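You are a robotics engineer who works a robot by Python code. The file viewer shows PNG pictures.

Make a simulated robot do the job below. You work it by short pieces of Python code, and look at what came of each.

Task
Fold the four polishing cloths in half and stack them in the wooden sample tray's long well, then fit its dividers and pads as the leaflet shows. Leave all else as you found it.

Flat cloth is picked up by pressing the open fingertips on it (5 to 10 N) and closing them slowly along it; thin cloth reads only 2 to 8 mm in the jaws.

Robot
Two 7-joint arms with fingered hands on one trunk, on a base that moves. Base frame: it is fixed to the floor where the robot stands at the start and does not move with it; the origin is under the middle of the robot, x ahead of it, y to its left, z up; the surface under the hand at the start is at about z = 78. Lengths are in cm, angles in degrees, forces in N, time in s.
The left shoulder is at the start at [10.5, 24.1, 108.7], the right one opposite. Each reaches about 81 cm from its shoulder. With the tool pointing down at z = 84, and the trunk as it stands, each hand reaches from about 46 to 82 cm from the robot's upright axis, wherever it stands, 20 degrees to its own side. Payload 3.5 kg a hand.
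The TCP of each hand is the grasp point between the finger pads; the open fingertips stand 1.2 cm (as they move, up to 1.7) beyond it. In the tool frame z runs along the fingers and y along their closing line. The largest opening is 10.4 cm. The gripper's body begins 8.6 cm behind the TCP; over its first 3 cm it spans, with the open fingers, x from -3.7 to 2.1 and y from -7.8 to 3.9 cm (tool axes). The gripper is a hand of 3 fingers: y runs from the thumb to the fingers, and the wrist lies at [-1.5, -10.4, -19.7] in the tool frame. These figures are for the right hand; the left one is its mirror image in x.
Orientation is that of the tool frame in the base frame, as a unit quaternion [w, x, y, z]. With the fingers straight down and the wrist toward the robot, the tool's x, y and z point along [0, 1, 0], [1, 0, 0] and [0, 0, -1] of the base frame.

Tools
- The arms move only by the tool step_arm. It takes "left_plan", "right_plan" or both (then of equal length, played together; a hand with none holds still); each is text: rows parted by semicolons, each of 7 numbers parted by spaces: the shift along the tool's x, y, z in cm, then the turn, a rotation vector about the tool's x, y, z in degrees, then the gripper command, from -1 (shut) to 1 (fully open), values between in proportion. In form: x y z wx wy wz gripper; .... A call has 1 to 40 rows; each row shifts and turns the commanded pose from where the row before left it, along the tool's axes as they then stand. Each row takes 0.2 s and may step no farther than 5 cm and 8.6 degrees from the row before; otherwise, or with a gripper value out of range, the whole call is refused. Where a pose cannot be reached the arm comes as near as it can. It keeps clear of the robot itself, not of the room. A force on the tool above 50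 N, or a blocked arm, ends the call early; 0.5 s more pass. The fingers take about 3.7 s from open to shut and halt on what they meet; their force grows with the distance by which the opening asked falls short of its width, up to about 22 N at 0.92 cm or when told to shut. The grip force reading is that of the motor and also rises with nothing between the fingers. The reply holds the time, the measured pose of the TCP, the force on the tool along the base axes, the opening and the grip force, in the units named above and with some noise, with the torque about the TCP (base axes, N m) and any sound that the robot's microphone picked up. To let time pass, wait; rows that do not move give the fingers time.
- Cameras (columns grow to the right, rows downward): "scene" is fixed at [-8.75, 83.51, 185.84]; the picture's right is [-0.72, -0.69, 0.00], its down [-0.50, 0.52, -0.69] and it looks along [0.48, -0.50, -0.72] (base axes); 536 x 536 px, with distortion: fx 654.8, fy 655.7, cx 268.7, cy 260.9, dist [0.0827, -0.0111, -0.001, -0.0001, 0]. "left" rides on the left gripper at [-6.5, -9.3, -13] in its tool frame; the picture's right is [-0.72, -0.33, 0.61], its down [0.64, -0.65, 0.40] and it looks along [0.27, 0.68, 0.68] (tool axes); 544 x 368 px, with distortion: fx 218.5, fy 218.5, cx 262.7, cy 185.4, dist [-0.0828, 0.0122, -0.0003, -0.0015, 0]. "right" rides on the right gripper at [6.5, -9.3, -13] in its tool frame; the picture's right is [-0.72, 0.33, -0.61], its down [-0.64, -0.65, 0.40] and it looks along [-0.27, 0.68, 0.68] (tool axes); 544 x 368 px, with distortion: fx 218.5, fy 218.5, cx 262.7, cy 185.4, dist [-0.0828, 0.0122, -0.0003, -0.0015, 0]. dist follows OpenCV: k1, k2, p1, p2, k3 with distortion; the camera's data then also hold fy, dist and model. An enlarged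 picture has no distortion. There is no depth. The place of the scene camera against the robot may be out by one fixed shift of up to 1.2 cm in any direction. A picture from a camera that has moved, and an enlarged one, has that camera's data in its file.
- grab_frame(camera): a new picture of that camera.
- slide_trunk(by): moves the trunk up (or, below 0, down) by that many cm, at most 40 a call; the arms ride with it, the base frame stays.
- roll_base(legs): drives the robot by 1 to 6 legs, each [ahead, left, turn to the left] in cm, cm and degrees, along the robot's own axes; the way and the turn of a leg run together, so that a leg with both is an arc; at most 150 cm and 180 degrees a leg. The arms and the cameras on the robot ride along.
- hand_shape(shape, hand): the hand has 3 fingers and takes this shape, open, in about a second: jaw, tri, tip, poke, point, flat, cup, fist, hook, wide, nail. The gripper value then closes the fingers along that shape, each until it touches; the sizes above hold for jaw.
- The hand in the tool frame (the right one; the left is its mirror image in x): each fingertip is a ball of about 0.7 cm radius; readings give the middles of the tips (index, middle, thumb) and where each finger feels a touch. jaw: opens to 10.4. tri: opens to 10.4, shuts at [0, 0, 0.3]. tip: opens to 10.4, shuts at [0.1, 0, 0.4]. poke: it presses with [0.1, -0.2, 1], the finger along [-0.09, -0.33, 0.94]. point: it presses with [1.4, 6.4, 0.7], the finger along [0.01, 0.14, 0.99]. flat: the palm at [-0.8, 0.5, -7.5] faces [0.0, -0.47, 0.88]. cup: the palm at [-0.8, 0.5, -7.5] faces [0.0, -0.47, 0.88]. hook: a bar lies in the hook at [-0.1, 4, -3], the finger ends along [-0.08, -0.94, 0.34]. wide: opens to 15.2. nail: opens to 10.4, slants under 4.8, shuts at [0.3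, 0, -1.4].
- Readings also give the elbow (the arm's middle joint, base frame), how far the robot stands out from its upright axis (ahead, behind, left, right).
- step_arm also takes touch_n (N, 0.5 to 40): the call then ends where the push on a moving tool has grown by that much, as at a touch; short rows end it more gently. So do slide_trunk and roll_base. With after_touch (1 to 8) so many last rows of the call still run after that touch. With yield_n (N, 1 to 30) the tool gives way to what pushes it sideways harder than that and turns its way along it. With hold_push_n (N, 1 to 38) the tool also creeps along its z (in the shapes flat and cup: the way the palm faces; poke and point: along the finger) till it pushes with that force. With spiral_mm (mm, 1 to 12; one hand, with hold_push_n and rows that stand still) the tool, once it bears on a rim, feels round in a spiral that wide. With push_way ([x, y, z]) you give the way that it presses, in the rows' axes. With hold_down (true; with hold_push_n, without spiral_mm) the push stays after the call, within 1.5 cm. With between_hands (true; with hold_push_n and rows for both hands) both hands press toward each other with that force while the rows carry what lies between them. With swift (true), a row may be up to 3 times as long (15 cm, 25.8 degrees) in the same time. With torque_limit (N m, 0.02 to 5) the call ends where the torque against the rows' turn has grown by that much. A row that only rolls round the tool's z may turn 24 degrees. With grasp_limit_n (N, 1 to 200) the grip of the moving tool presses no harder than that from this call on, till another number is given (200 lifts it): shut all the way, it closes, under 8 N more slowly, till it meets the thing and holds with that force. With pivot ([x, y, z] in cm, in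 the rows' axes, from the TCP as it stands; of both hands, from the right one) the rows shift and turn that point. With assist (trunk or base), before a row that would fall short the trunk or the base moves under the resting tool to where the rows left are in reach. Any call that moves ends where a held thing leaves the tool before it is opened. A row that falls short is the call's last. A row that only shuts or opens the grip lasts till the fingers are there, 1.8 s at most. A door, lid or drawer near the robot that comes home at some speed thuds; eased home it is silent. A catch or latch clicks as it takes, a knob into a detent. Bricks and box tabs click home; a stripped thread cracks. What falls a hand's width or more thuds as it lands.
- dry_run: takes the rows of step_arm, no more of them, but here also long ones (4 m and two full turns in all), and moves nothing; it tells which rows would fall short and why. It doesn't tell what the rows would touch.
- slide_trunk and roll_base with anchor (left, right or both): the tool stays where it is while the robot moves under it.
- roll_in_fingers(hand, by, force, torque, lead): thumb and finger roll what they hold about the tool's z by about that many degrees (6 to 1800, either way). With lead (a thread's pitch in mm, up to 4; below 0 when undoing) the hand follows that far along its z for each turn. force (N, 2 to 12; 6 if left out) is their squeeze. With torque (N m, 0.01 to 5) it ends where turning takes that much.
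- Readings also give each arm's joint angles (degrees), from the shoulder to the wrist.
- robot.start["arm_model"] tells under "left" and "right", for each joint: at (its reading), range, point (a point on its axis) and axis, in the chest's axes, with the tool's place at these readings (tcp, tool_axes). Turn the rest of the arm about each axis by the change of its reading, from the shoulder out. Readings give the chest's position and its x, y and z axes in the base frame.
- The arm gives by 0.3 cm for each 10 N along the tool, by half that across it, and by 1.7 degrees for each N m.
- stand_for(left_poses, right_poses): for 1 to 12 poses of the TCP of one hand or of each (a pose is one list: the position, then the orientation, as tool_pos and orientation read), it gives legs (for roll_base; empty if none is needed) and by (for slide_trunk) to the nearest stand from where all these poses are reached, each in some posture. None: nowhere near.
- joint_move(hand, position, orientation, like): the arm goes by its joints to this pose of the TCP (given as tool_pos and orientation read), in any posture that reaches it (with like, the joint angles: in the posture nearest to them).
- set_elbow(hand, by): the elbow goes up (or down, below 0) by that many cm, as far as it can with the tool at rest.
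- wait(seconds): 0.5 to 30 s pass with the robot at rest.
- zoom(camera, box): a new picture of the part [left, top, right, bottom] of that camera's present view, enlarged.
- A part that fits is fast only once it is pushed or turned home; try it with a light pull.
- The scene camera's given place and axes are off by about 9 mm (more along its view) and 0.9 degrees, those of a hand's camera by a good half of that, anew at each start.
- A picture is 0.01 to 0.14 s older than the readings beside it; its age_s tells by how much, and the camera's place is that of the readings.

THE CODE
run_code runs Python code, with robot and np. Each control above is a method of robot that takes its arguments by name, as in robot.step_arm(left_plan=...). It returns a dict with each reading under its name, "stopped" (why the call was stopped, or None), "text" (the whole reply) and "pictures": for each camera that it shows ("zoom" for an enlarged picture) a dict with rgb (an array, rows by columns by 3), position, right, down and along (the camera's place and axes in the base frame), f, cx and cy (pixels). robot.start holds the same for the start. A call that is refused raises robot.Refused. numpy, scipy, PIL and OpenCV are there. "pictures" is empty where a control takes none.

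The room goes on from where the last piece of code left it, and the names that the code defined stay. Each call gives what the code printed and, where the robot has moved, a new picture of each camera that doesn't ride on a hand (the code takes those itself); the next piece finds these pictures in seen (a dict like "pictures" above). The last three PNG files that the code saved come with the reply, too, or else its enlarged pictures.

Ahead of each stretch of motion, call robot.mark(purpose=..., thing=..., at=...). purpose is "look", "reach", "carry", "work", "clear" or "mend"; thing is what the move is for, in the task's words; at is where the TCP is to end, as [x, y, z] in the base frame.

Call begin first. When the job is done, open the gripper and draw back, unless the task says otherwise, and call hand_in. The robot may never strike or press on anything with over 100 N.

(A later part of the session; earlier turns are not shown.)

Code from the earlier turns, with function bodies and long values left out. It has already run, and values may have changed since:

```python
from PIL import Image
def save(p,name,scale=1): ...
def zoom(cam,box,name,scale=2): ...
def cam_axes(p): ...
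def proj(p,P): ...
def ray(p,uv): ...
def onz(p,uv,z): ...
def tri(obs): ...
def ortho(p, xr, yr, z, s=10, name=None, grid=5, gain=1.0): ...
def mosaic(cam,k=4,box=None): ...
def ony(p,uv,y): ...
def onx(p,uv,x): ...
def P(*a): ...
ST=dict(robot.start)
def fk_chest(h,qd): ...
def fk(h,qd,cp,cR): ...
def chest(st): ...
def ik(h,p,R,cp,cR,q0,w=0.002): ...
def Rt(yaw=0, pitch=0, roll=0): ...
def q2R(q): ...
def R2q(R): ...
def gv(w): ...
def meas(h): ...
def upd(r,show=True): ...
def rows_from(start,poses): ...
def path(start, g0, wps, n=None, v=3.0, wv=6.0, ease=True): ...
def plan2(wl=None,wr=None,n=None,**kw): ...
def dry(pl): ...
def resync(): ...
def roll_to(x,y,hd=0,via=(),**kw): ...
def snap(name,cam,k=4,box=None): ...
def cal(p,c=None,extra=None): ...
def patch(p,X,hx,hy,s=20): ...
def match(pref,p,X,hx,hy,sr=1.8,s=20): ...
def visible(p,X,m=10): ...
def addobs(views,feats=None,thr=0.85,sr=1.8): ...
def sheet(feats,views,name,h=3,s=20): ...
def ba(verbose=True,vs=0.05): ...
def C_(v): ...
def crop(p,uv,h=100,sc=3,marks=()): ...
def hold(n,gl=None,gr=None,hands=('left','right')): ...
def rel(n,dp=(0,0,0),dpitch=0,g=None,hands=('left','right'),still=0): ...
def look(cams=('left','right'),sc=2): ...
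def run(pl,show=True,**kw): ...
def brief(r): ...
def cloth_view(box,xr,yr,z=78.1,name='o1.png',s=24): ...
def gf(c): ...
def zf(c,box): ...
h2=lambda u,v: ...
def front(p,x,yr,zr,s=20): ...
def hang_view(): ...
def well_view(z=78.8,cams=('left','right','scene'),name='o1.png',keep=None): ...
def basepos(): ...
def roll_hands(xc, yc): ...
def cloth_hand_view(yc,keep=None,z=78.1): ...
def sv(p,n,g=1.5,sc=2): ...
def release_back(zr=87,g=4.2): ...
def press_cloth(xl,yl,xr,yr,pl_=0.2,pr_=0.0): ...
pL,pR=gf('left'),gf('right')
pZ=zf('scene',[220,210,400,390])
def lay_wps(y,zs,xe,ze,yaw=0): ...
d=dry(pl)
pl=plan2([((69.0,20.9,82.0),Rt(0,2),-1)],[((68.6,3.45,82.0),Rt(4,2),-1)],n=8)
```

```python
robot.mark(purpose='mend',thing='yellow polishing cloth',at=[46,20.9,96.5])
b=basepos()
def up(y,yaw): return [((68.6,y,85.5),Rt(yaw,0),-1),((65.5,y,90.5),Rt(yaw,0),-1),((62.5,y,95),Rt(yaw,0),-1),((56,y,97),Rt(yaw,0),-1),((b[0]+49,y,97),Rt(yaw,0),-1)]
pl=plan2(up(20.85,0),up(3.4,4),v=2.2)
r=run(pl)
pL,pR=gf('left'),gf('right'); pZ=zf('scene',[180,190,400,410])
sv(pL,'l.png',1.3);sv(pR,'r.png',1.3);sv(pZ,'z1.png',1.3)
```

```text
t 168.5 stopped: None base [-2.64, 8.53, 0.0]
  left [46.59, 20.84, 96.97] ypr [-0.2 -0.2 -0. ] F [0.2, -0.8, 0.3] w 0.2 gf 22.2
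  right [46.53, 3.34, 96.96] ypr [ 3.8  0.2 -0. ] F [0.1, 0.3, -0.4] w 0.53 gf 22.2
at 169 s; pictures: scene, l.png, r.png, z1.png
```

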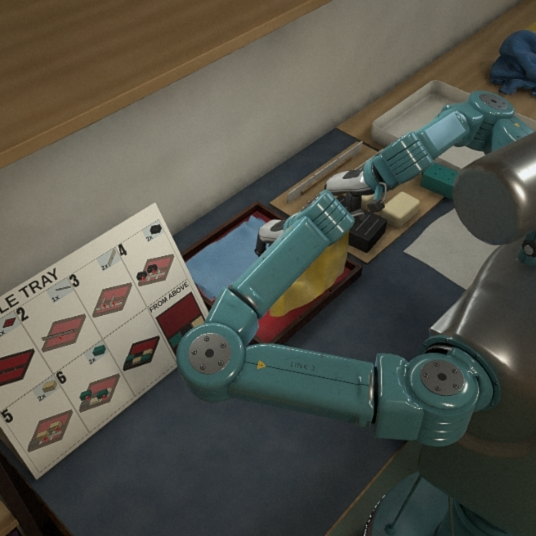

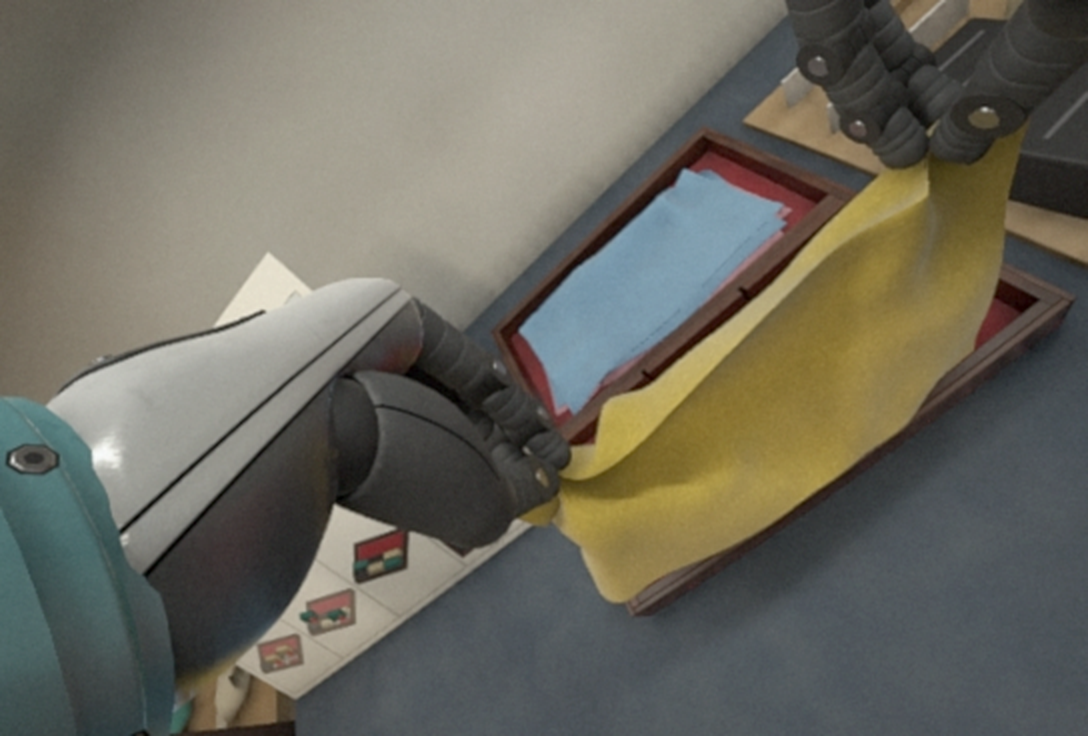

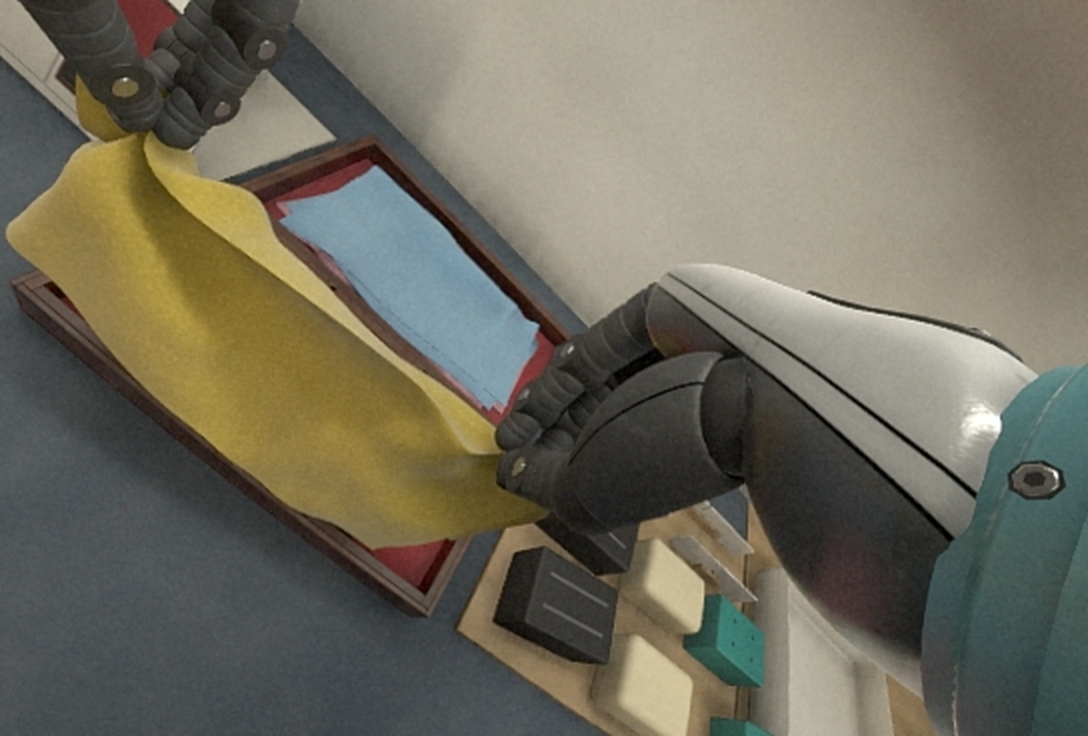

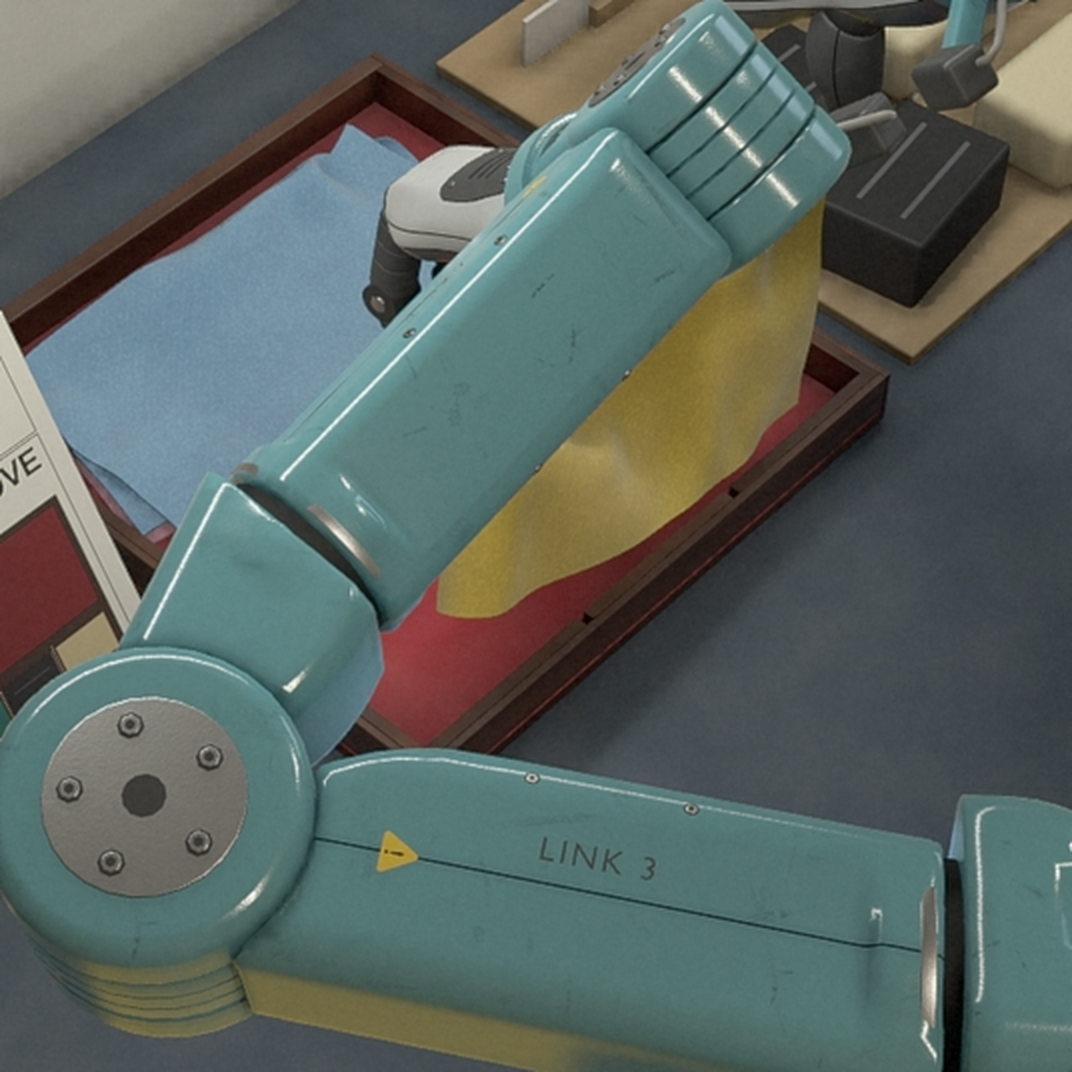

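```python
import inspect
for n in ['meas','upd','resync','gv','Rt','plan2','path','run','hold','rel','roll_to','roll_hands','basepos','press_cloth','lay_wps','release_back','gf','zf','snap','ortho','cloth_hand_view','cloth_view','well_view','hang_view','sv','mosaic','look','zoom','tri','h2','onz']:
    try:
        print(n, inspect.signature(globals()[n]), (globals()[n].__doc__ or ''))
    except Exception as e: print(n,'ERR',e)
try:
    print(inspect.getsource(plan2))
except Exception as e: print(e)
print({k:(v if k not in('pictures','text') else '') for k,v in ST.items()})
look(['scene','left','right'])
```

```text
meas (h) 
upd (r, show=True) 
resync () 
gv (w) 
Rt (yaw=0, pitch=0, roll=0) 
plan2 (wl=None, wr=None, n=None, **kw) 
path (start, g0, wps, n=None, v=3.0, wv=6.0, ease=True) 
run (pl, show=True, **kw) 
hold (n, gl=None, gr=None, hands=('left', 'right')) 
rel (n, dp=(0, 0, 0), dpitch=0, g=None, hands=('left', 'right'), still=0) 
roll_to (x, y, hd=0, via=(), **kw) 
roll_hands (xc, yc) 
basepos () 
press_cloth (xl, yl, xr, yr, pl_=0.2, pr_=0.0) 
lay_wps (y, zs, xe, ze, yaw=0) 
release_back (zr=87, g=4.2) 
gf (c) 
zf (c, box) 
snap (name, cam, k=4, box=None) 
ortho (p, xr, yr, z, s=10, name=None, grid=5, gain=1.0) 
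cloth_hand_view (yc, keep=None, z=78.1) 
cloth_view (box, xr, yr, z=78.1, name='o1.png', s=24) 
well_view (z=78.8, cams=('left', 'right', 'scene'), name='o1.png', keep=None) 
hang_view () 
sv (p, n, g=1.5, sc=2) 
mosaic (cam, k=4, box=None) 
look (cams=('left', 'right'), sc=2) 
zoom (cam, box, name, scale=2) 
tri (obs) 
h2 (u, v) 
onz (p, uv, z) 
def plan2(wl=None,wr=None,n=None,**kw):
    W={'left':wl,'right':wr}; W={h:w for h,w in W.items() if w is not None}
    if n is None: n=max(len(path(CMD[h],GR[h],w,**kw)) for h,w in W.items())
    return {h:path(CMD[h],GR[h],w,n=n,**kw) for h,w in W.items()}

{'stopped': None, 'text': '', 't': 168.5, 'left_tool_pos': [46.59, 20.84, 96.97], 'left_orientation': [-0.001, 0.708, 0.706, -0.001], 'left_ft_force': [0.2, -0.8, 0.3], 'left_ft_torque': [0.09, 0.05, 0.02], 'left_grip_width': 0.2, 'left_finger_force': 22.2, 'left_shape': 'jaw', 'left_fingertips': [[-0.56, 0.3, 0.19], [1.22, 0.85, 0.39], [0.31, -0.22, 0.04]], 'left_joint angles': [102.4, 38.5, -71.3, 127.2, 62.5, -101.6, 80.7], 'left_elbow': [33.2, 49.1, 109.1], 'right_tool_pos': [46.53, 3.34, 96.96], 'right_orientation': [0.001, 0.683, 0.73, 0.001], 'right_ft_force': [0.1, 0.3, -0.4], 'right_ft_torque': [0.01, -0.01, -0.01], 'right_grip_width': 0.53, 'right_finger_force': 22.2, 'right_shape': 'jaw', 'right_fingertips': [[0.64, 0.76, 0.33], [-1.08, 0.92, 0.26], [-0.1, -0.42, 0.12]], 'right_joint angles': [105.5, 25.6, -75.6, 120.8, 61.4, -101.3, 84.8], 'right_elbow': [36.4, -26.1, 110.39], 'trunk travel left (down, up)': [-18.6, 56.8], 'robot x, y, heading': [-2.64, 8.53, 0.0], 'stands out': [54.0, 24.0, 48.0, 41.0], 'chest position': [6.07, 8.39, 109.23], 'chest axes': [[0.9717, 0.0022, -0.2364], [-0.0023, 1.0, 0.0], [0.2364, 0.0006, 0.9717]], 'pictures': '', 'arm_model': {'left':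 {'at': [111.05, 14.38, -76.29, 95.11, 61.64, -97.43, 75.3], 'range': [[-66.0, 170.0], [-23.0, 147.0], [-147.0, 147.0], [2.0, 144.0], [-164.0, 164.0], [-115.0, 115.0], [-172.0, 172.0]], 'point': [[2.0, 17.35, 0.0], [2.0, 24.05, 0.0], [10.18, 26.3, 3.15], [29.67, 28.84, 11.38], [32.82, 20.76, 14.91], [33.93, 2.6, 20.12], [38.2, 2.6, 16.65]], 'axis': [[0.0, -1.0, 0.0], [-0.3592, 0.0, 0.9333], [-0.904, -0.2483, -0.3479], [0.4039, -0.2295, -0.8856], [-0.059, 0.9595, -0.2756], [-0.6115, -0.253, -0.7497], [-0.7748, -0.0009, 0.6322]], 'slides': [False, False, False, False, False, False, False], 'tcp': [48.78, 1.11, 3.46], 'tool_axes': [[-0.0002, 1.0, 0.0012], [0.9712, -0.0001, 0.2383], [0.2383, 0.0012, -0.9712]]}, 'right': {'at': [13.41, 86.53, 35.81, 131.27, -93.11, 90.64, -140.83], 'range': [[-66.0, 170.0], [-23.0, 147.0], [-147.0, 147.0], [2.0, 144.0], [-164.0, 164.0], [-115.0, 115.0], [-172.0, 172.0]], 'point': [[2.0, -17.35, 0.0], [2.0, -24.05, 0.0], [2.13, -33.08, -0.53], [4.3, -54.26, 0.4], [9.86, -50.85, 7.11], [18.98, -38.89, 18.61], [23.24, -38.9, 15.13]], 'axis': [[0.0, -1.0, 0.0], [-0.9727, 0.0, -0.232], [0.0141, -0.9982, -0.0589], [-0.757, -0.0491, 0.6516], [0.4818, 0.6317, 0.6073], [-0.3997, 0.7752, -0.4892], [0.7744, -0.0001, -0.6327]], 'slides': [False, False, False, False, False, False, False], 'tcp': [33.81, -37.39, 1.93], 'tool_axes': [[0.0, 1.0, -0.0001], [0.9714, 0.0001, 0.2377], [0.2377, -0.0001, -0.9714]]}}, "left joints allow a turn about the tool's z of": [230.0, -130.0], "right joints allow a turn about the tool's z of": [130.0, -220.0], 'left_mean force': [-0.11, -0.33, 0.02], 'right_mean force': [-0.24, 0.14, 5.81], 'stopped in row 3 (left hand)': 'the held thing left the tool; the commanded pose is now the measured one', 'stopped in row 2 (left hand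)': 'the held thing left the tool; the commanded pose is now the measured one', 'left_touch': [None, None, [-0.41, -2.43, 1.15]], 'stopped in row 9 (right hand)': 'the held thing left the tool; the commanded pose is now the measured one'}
at 170 s; pictures: s.png, l.png, r.png
```

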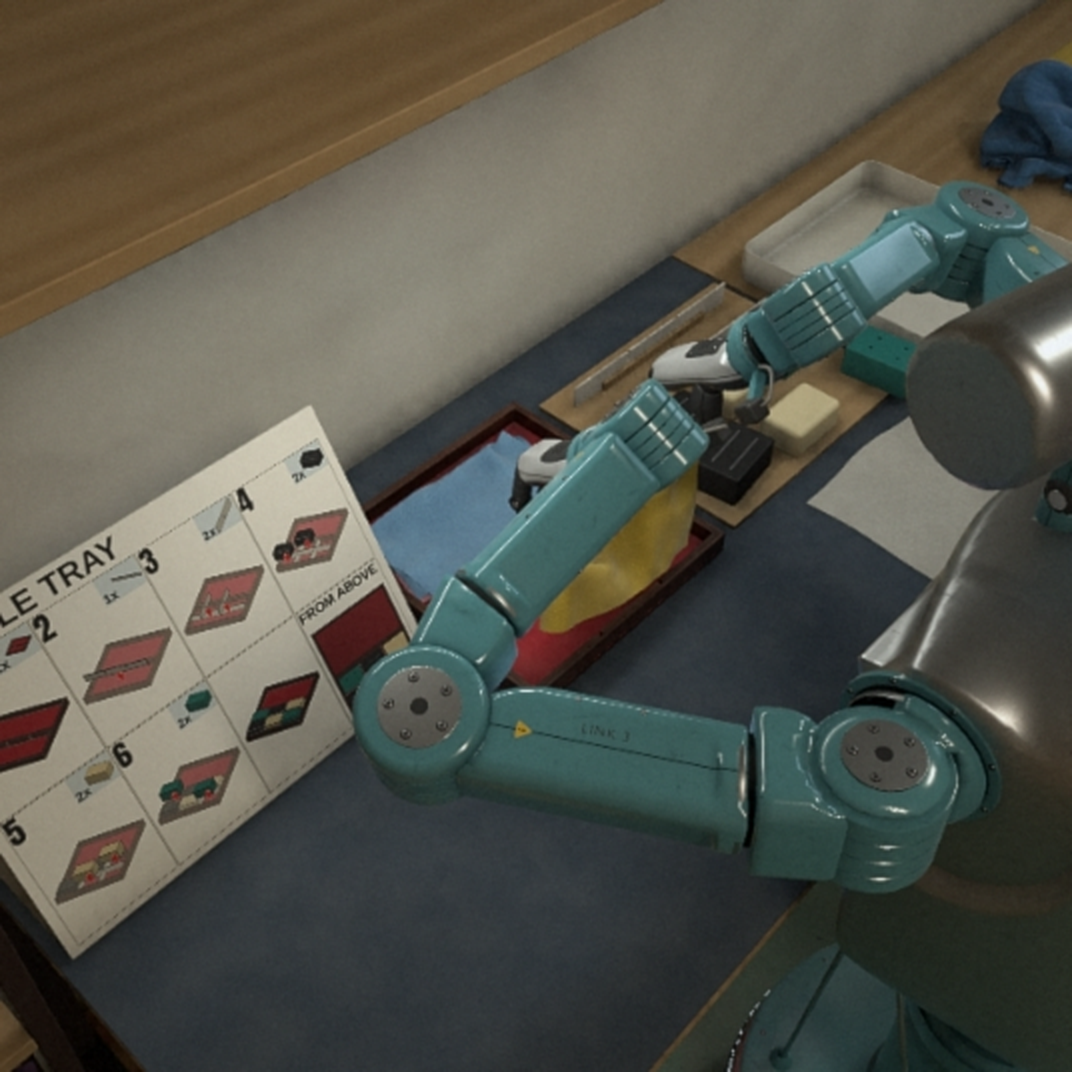

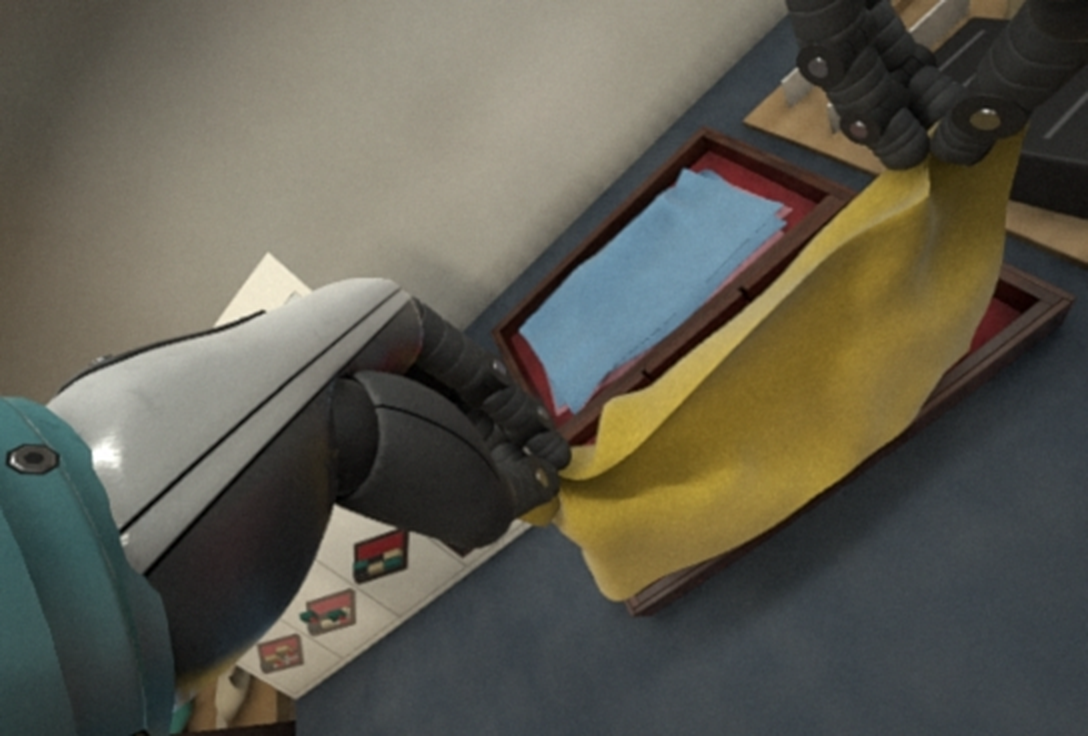

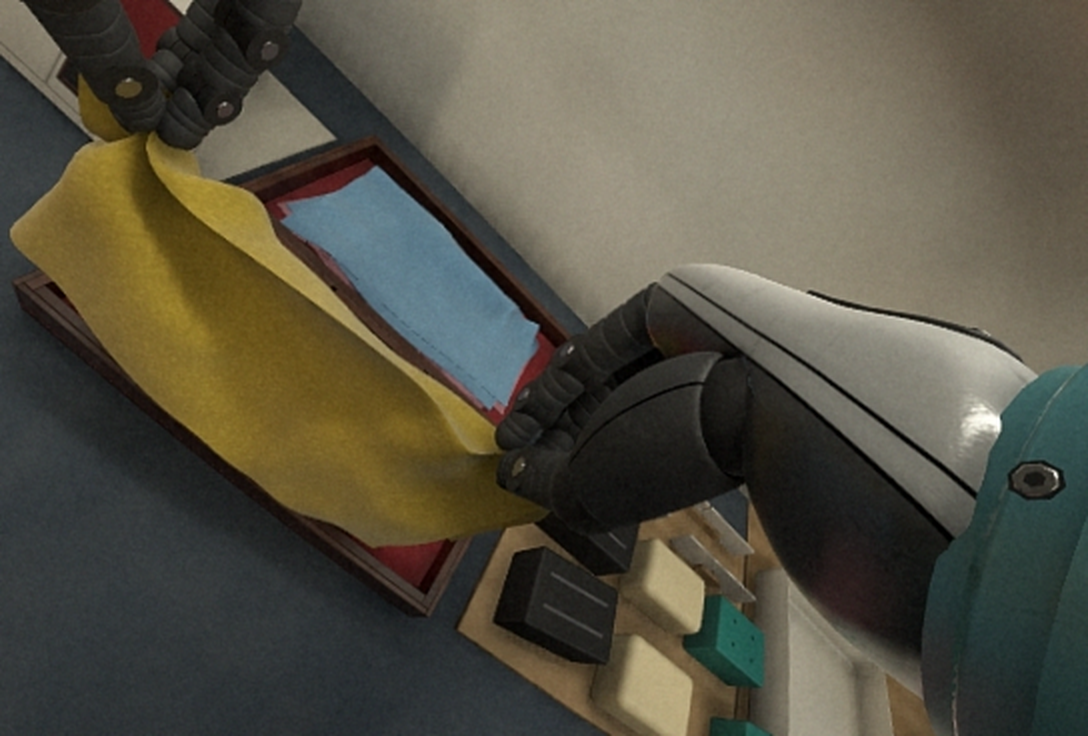

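```python
robot.mark(purpose="mend",thing="yellow polishing cloth (pinched off its middle line)",at=[29,12,97])
roll_to(-20.0,8.53)
L=gf('left');R=gf('right')
sv(L,'l.png');sv(R,'r.png')
p=zf('scene',[170,280,400,510]); sv(p,'z.png',1.4,2)
```

```text
t 171.6 stopped: None base [-19.99, 8.48, 0.0]
  left [29.15, 20.73, 97.04] ypr [-0.2 -0.2 -0. ] F [-0.2, -0.7, 0.2] w 0.2 gf 22.0
  right [29.06, 3.25, 97.03] ypr [ 3.8  0.2 -0. ] F [-0.2, 0.9, 0.2] w 0.53 gf 21.8
at 173 s; pictures: scene, l.png, r.png, z.png
```

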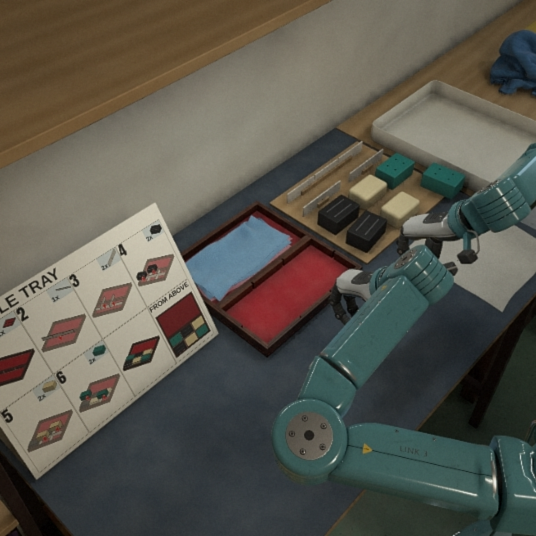

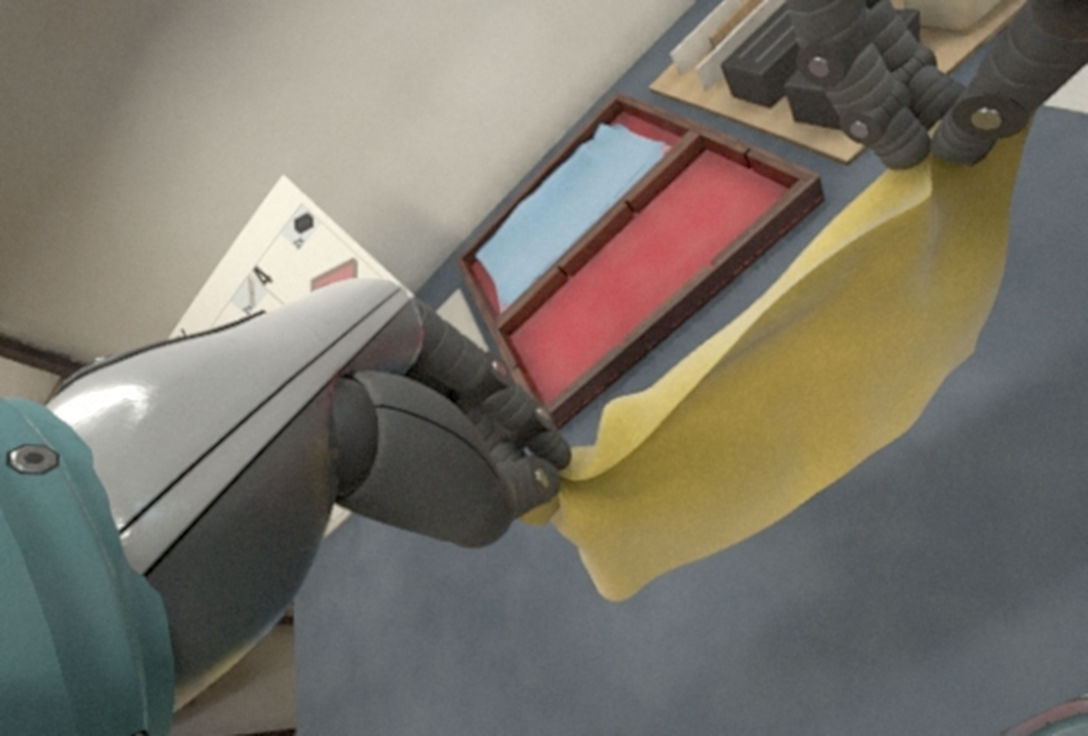

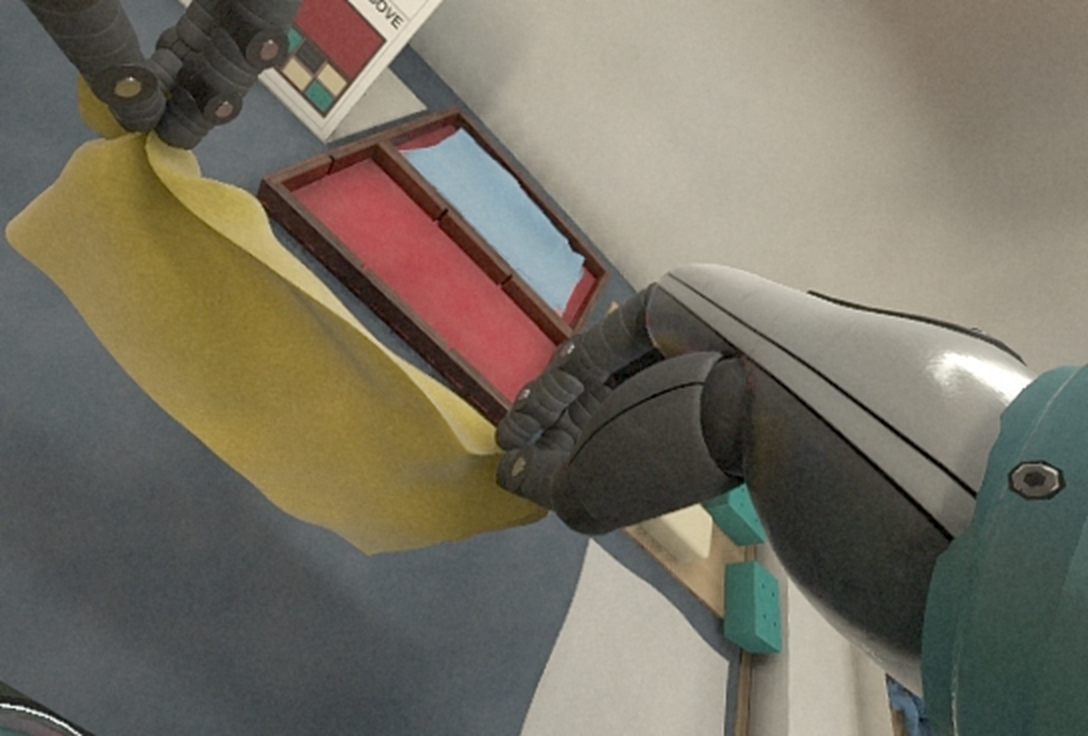

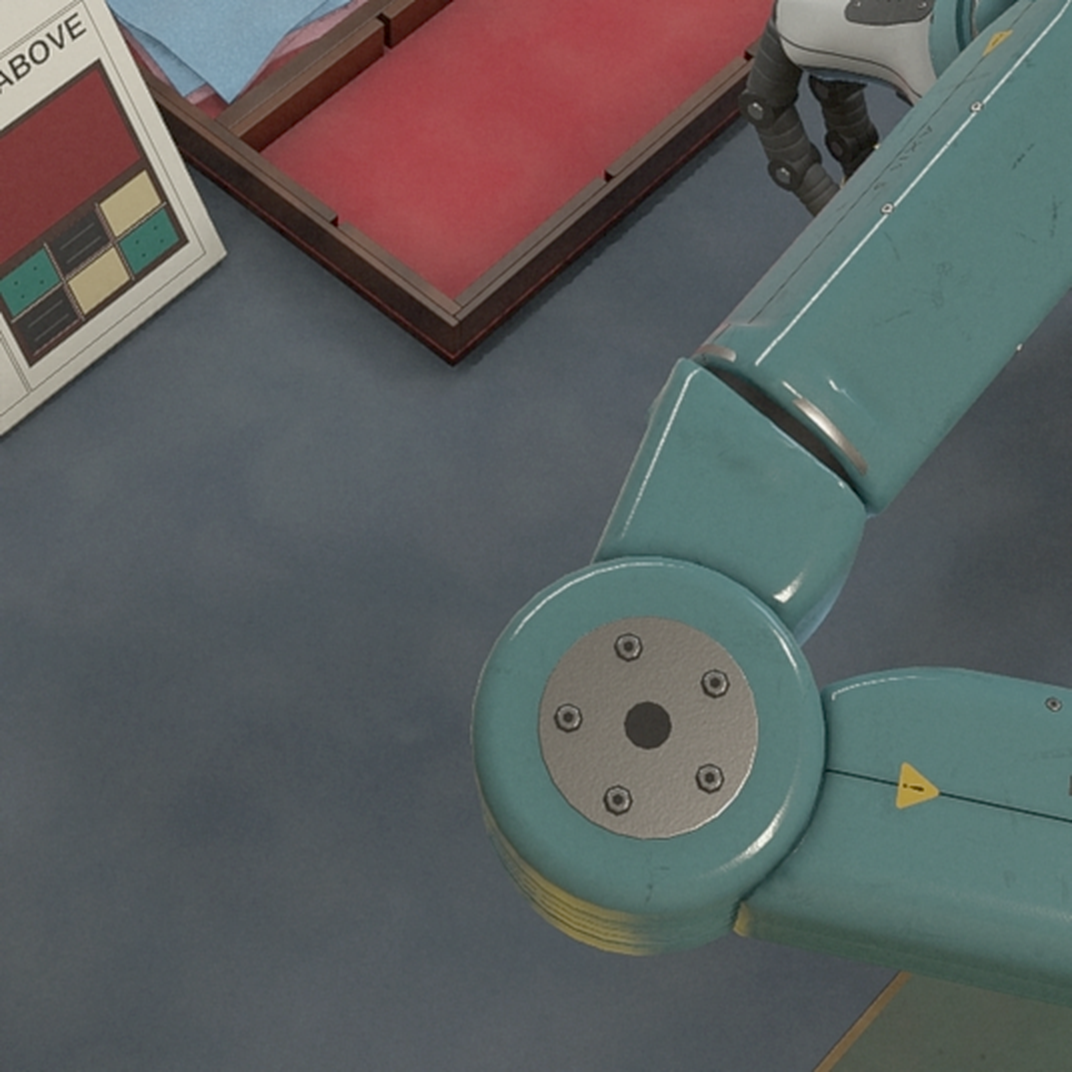

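```python
def epi(pa,uva,pb,curve):
    # best match of a point in a with a polyline in b
    best=None
    pts=np.vstack([np.linspace(curve[i],curve[i+1],30) for i in range(len(curve)-1)])
    for q in pts:
        X,e=tri([(pa,h2(*uva)),(pb,h2(*q))])
        if best is None or e[0]<best[1][0]: best=(X,e,q)
    return best
print(tri([(L,h2(612,600)),(R,h2(8,235))]))
print(tri([(L,h2(915,422)),(R,h2(370,555))]))
print(tri([(L,h2(975,350)),(R,h2(370,555))]))
cR=np.array([(8,235),(60,290),(140,392),(215,455),(290,515),(370,555),(460,540),(545,517)],float)
for uv in [(680,562),(740,538),(820,487),(880,448),(915,422),(975,350),(995,280)]:
    print(uv,epi(L,uv,R,cR))
print(tri([(L,h2(607,402)),(R,h2(260,200))]))
```

```text
(array([26.15, 24.82, 87.21]), [0.15, 0.15])
(array([28.69,  2.41, 73.27]), [2.16, 2.16])
(array([26.75,  2.65, 83.32]), [0.17, 0.17])
(680, 562) (array([-206.43, -229.96, 1022.76]), [0.05, 0.05], array([160.69, 409.38]))
(740, 538) (array([31.47, 20.98, 59.83]), [0.01, 0.01], array([171.03, 418.07]))
(820, 487) (array([28.67, 12.2 , 71.21]), [0.01, 0.01], array([235.69, 471.55]))
(880, 448) (array([27.26,  8.12, 76.87]), [0.0, 0.0], array([279.66, 506.72]))
(915, 422) (array([26.4 ,  6.61, 81.02]), [0.01, 0.01], array([303.79, 521.9 ]))
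(975, 350) (array([27.16,  2.15, 82.26]), [0.02, 0.02], array([376.21, 553.97]))
(995, 280) (array([27.63,  1.36, 87.46]), [0.03, 0.03], array([428.97, 545.17]))
(array([31.2 , 17.6 , 94.54]), [0.08, 0.08])
at 173 s; pictures: none, as the robot has not moved
```

```python
robot.mark(purpose="mend",thing="yellow polishing cloth (lay it down with the top layer overhanging)",at=[34,12,81])
yl,yr=20.75,3.25
pl=plan2([((27.3,yl,94),Rt(0,0),-1),((26.3,yl,90.5),Rt(0,0),-1),((26.3,yl,87.3),Rt(0,0),-1)],
         [((27.0,yr,95),Rt(4,0),-1),((26.0,yr,92),Rt(4,0),-1),((27.5,yr,89.3),Rt(4,0),-1)],v=1.2)
dry(pl)
run(pl)
L=gf('left');R=gf('right')
sv(L,'l.png');sv(R,'r.png')
```

```text
every row is in reach
left fingertips at the last pose, as now bent (base frame): [[26.8, 20.1, 87.1], [27.2, 21.9, 86.9], [26.2, 21.0, 87.3]]
right fingertips at the last pose, as now bent (base frame): [[28.3, 3.9, 89.0], [28.5, 2.2, 89.1], [27.1, 3.1, 89.2]]
t 175.5 stopped: None base [-19.91, 8.34, -0.2]
  left [26.3, 20.7, 87.25] ypr [-0.2 -0.2 -0. ] F [0.1, -0.9, 0.4] w 0.2 gf 22.0
  right [27.48, 3.26, 89.23] ypr [ 3.8  0.2 -0. ] F [0.0, 0.8, 0.2] w 0.53 gf 21.4
at 175 s; pictures: scene, l.png, r.png
```

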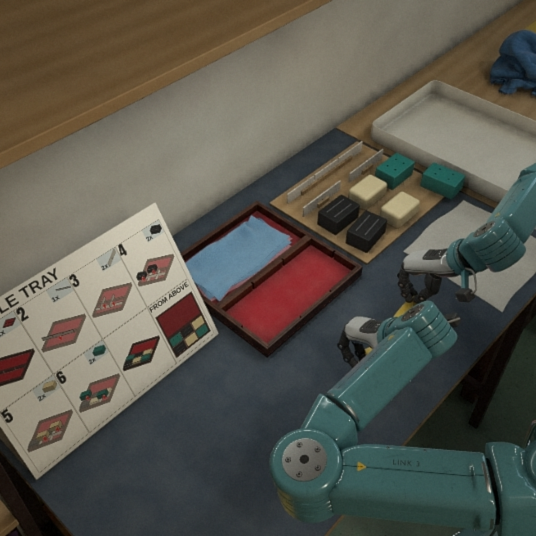

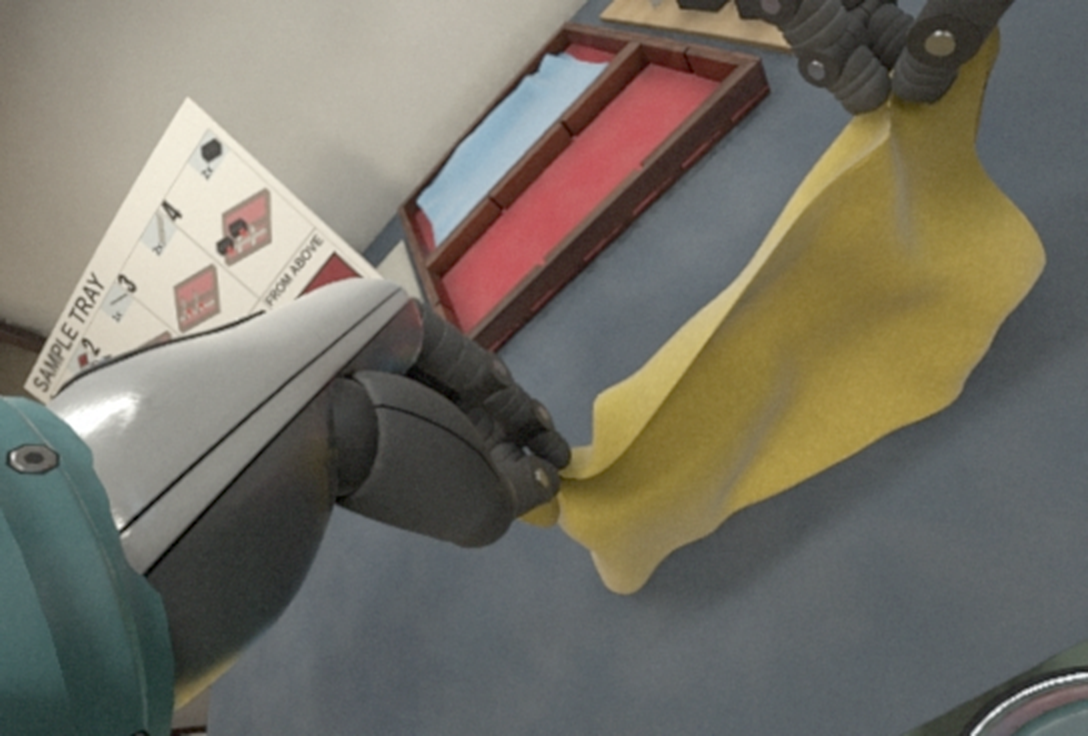

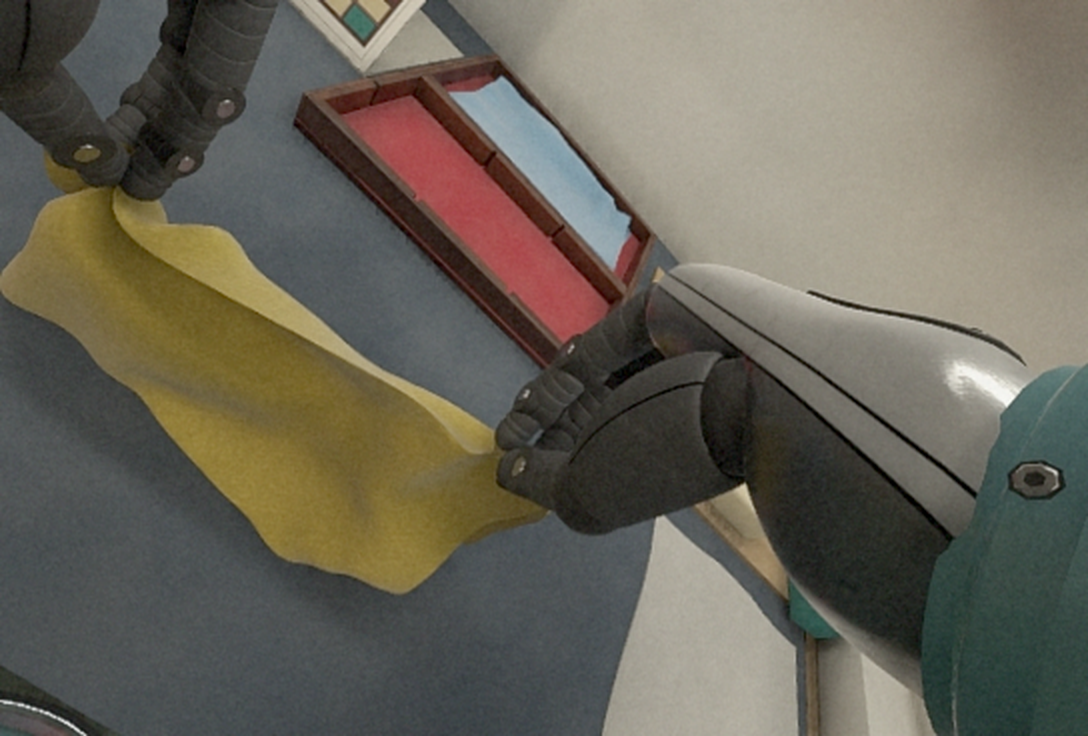

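```python
print(tri([(L,h2(625,594)),(R,h2(0,282))]))
print(tri([(L,h2(1045,258)),(R,h2(402,594))]))
print(tri([(L,h2(957,398)),(R,h2(278,556))]))
print(tri([(L,h2(722,522)),(R,h2(135,392))]))
Image.fromarray(np.hstack([ortho(p,(12,46),(-4,28),78.1,20,None,gain=1.3,grid=2) for p in(L,R)])).save('o1.png')
```

```text
(array([22.88, 23.22, 79.14]), [0.02, 0.02])
(array([22.96,  1.86, 81.38]), [0.14, 0.14])
(array([21.5 ,  7.07, 79.6 ]), [0.08, 0.08])
(array([24.45, 18.09, 73.78]), [0.12, 0.12])
at 175 s; pictures: o1.png
```

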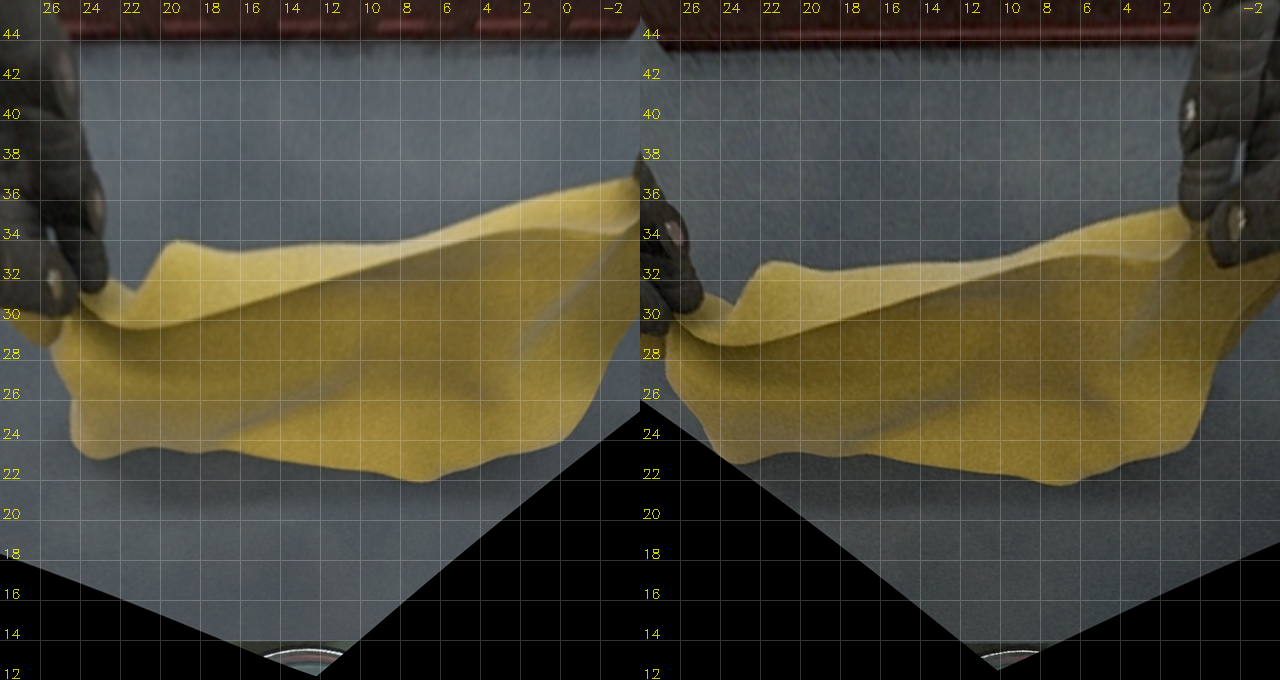

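```python
robot.mark(purpose="carry",thing="yellow polishing cloth",at=[74,12,97.5])
yl,yr=20.9,3.4
pl=plan2([((27.0,yl,93),Rt(0,0),-1),((30,yl,97),Rt(0,0),-1),((40,yl,98),Rt(0,0),-1)],
         [((27.5,yr,94),Rt(4,0),-1),((30,yr,97.3),Rt(4,0),-1),((40,yr,98),Rt(4,0),-1)],v=2.0)
run(pl)
roll_to(-1.0,8.5)
pl=plan2([((74.3,yl,97.5),Rt(0,0),-1)],[((74.3,yr,97.5),Rt(4,0),-1)],v=1.8)
dry(pl)
L=gf('left');R=gf('right')
sv(L,'l.png');sv(R,'r.png')
```

```text
t 179.0 stopped: None base [-19.91, 8.34, -0.2]
  left [39.99, 20.87, 97.95] ypr [-0.2 -0.2 -0. ] F [0.0, -0.2, 0.3] w 0.2 gf 21.7
  right [39.96, 3.41, 97.95] ypr [ 3.8  0.2 -0. ] F [-0.6, 0.1, -0.1] w 0.53 gf 22.6
t 180.8 stopped: None base [-0.98, 8.2, 0.6]
  left [58.92, 21.71, 97.91] ypr [ 0.3 -0.2  0. ] F [-0.2, -0.5, -0.1] w 0.2 gf 21.8
  right [59.03, 4.24, 97.9] ypr [ 4.3 -0.   0. ] F [0.2, 0.2, -0.1] w 0.53 gf 21.7
every row is in reach
left fingertips at the last pose, as now bent (base frame): [[74.7, 20.3, 97.3], [75.1, 22.1, 97.1], [74.1, 21.2, 97.5]]
right fingertips at the last pose, as now bent (base frame): [[75.0, 4.0, 97.2], [75.3, 2.4, 97.3], [73.9, 3.3, 97.4]]
at 181 s; pictures: scene, l.png, r.png
```

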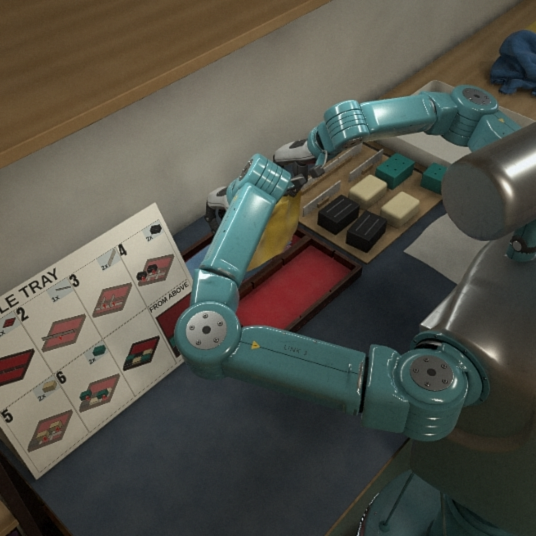

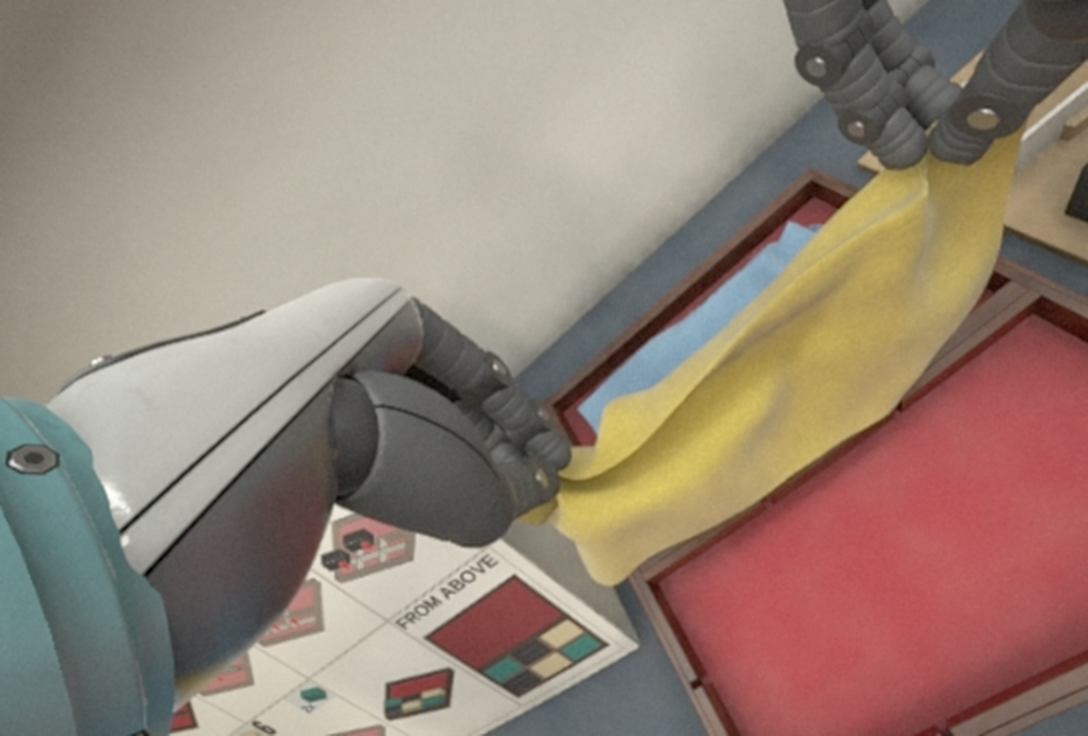

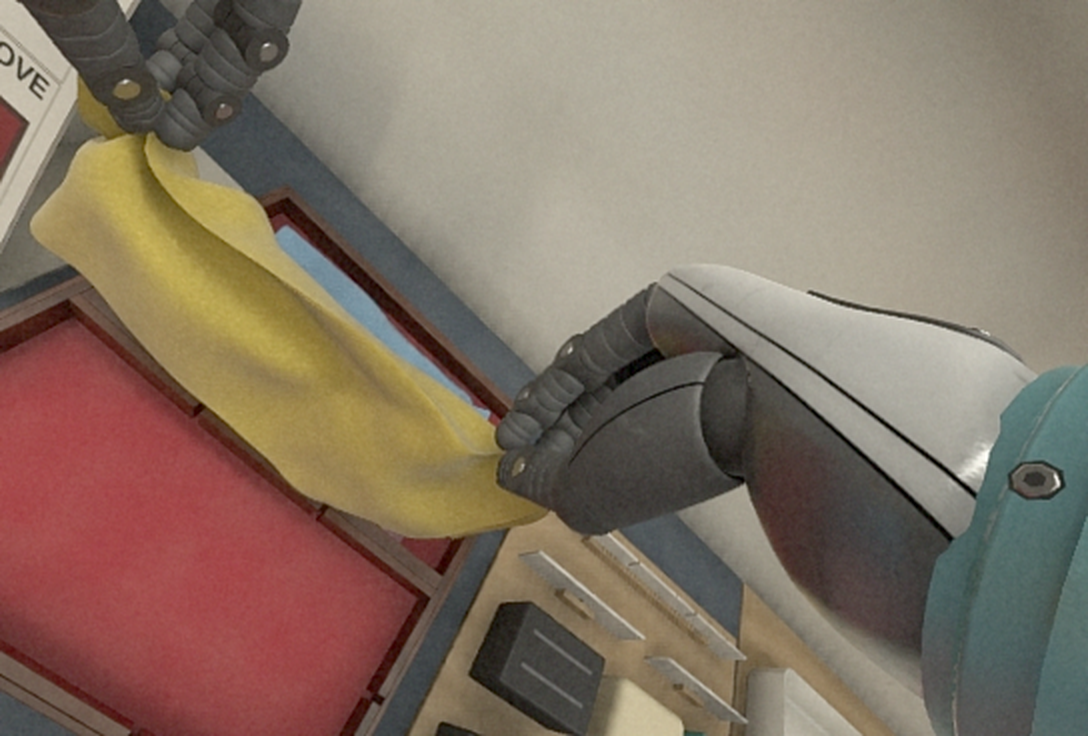

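```python
S=zf('scene',[200,170,330,300]); sv(S,'z.png',1.4,2)
print(tri([(L,h2(606,584)),(R,h2(32,228))]))
print(tri([(L,h2(895,410)),(R,h2(285,483))]))
for X in [(59,3.4,97.6),(59,3.4,83),(57,3.4,83),(61,3.4,83),(59,12,84),(59,21,85)]: print(X,(proj(S,X)*2).round())
```

```text
(array([56.65, 25.55, 88.38]), [0.13, 0.13])
(array([55.08,  9.93, 90.37]), [0.19, 0.19])
(59, 3.4, 97.6) [759. 167.]
(59, 3.4, 83) [744. 590.]
(57, 3.4, 83) [799. 626.]
(61, 3.4, 83) [689. 554.]
(59, 12, 84) [521. 728.]
(59, 21, 85) [270. 885.]
at 182 s; pictures: z.png
```

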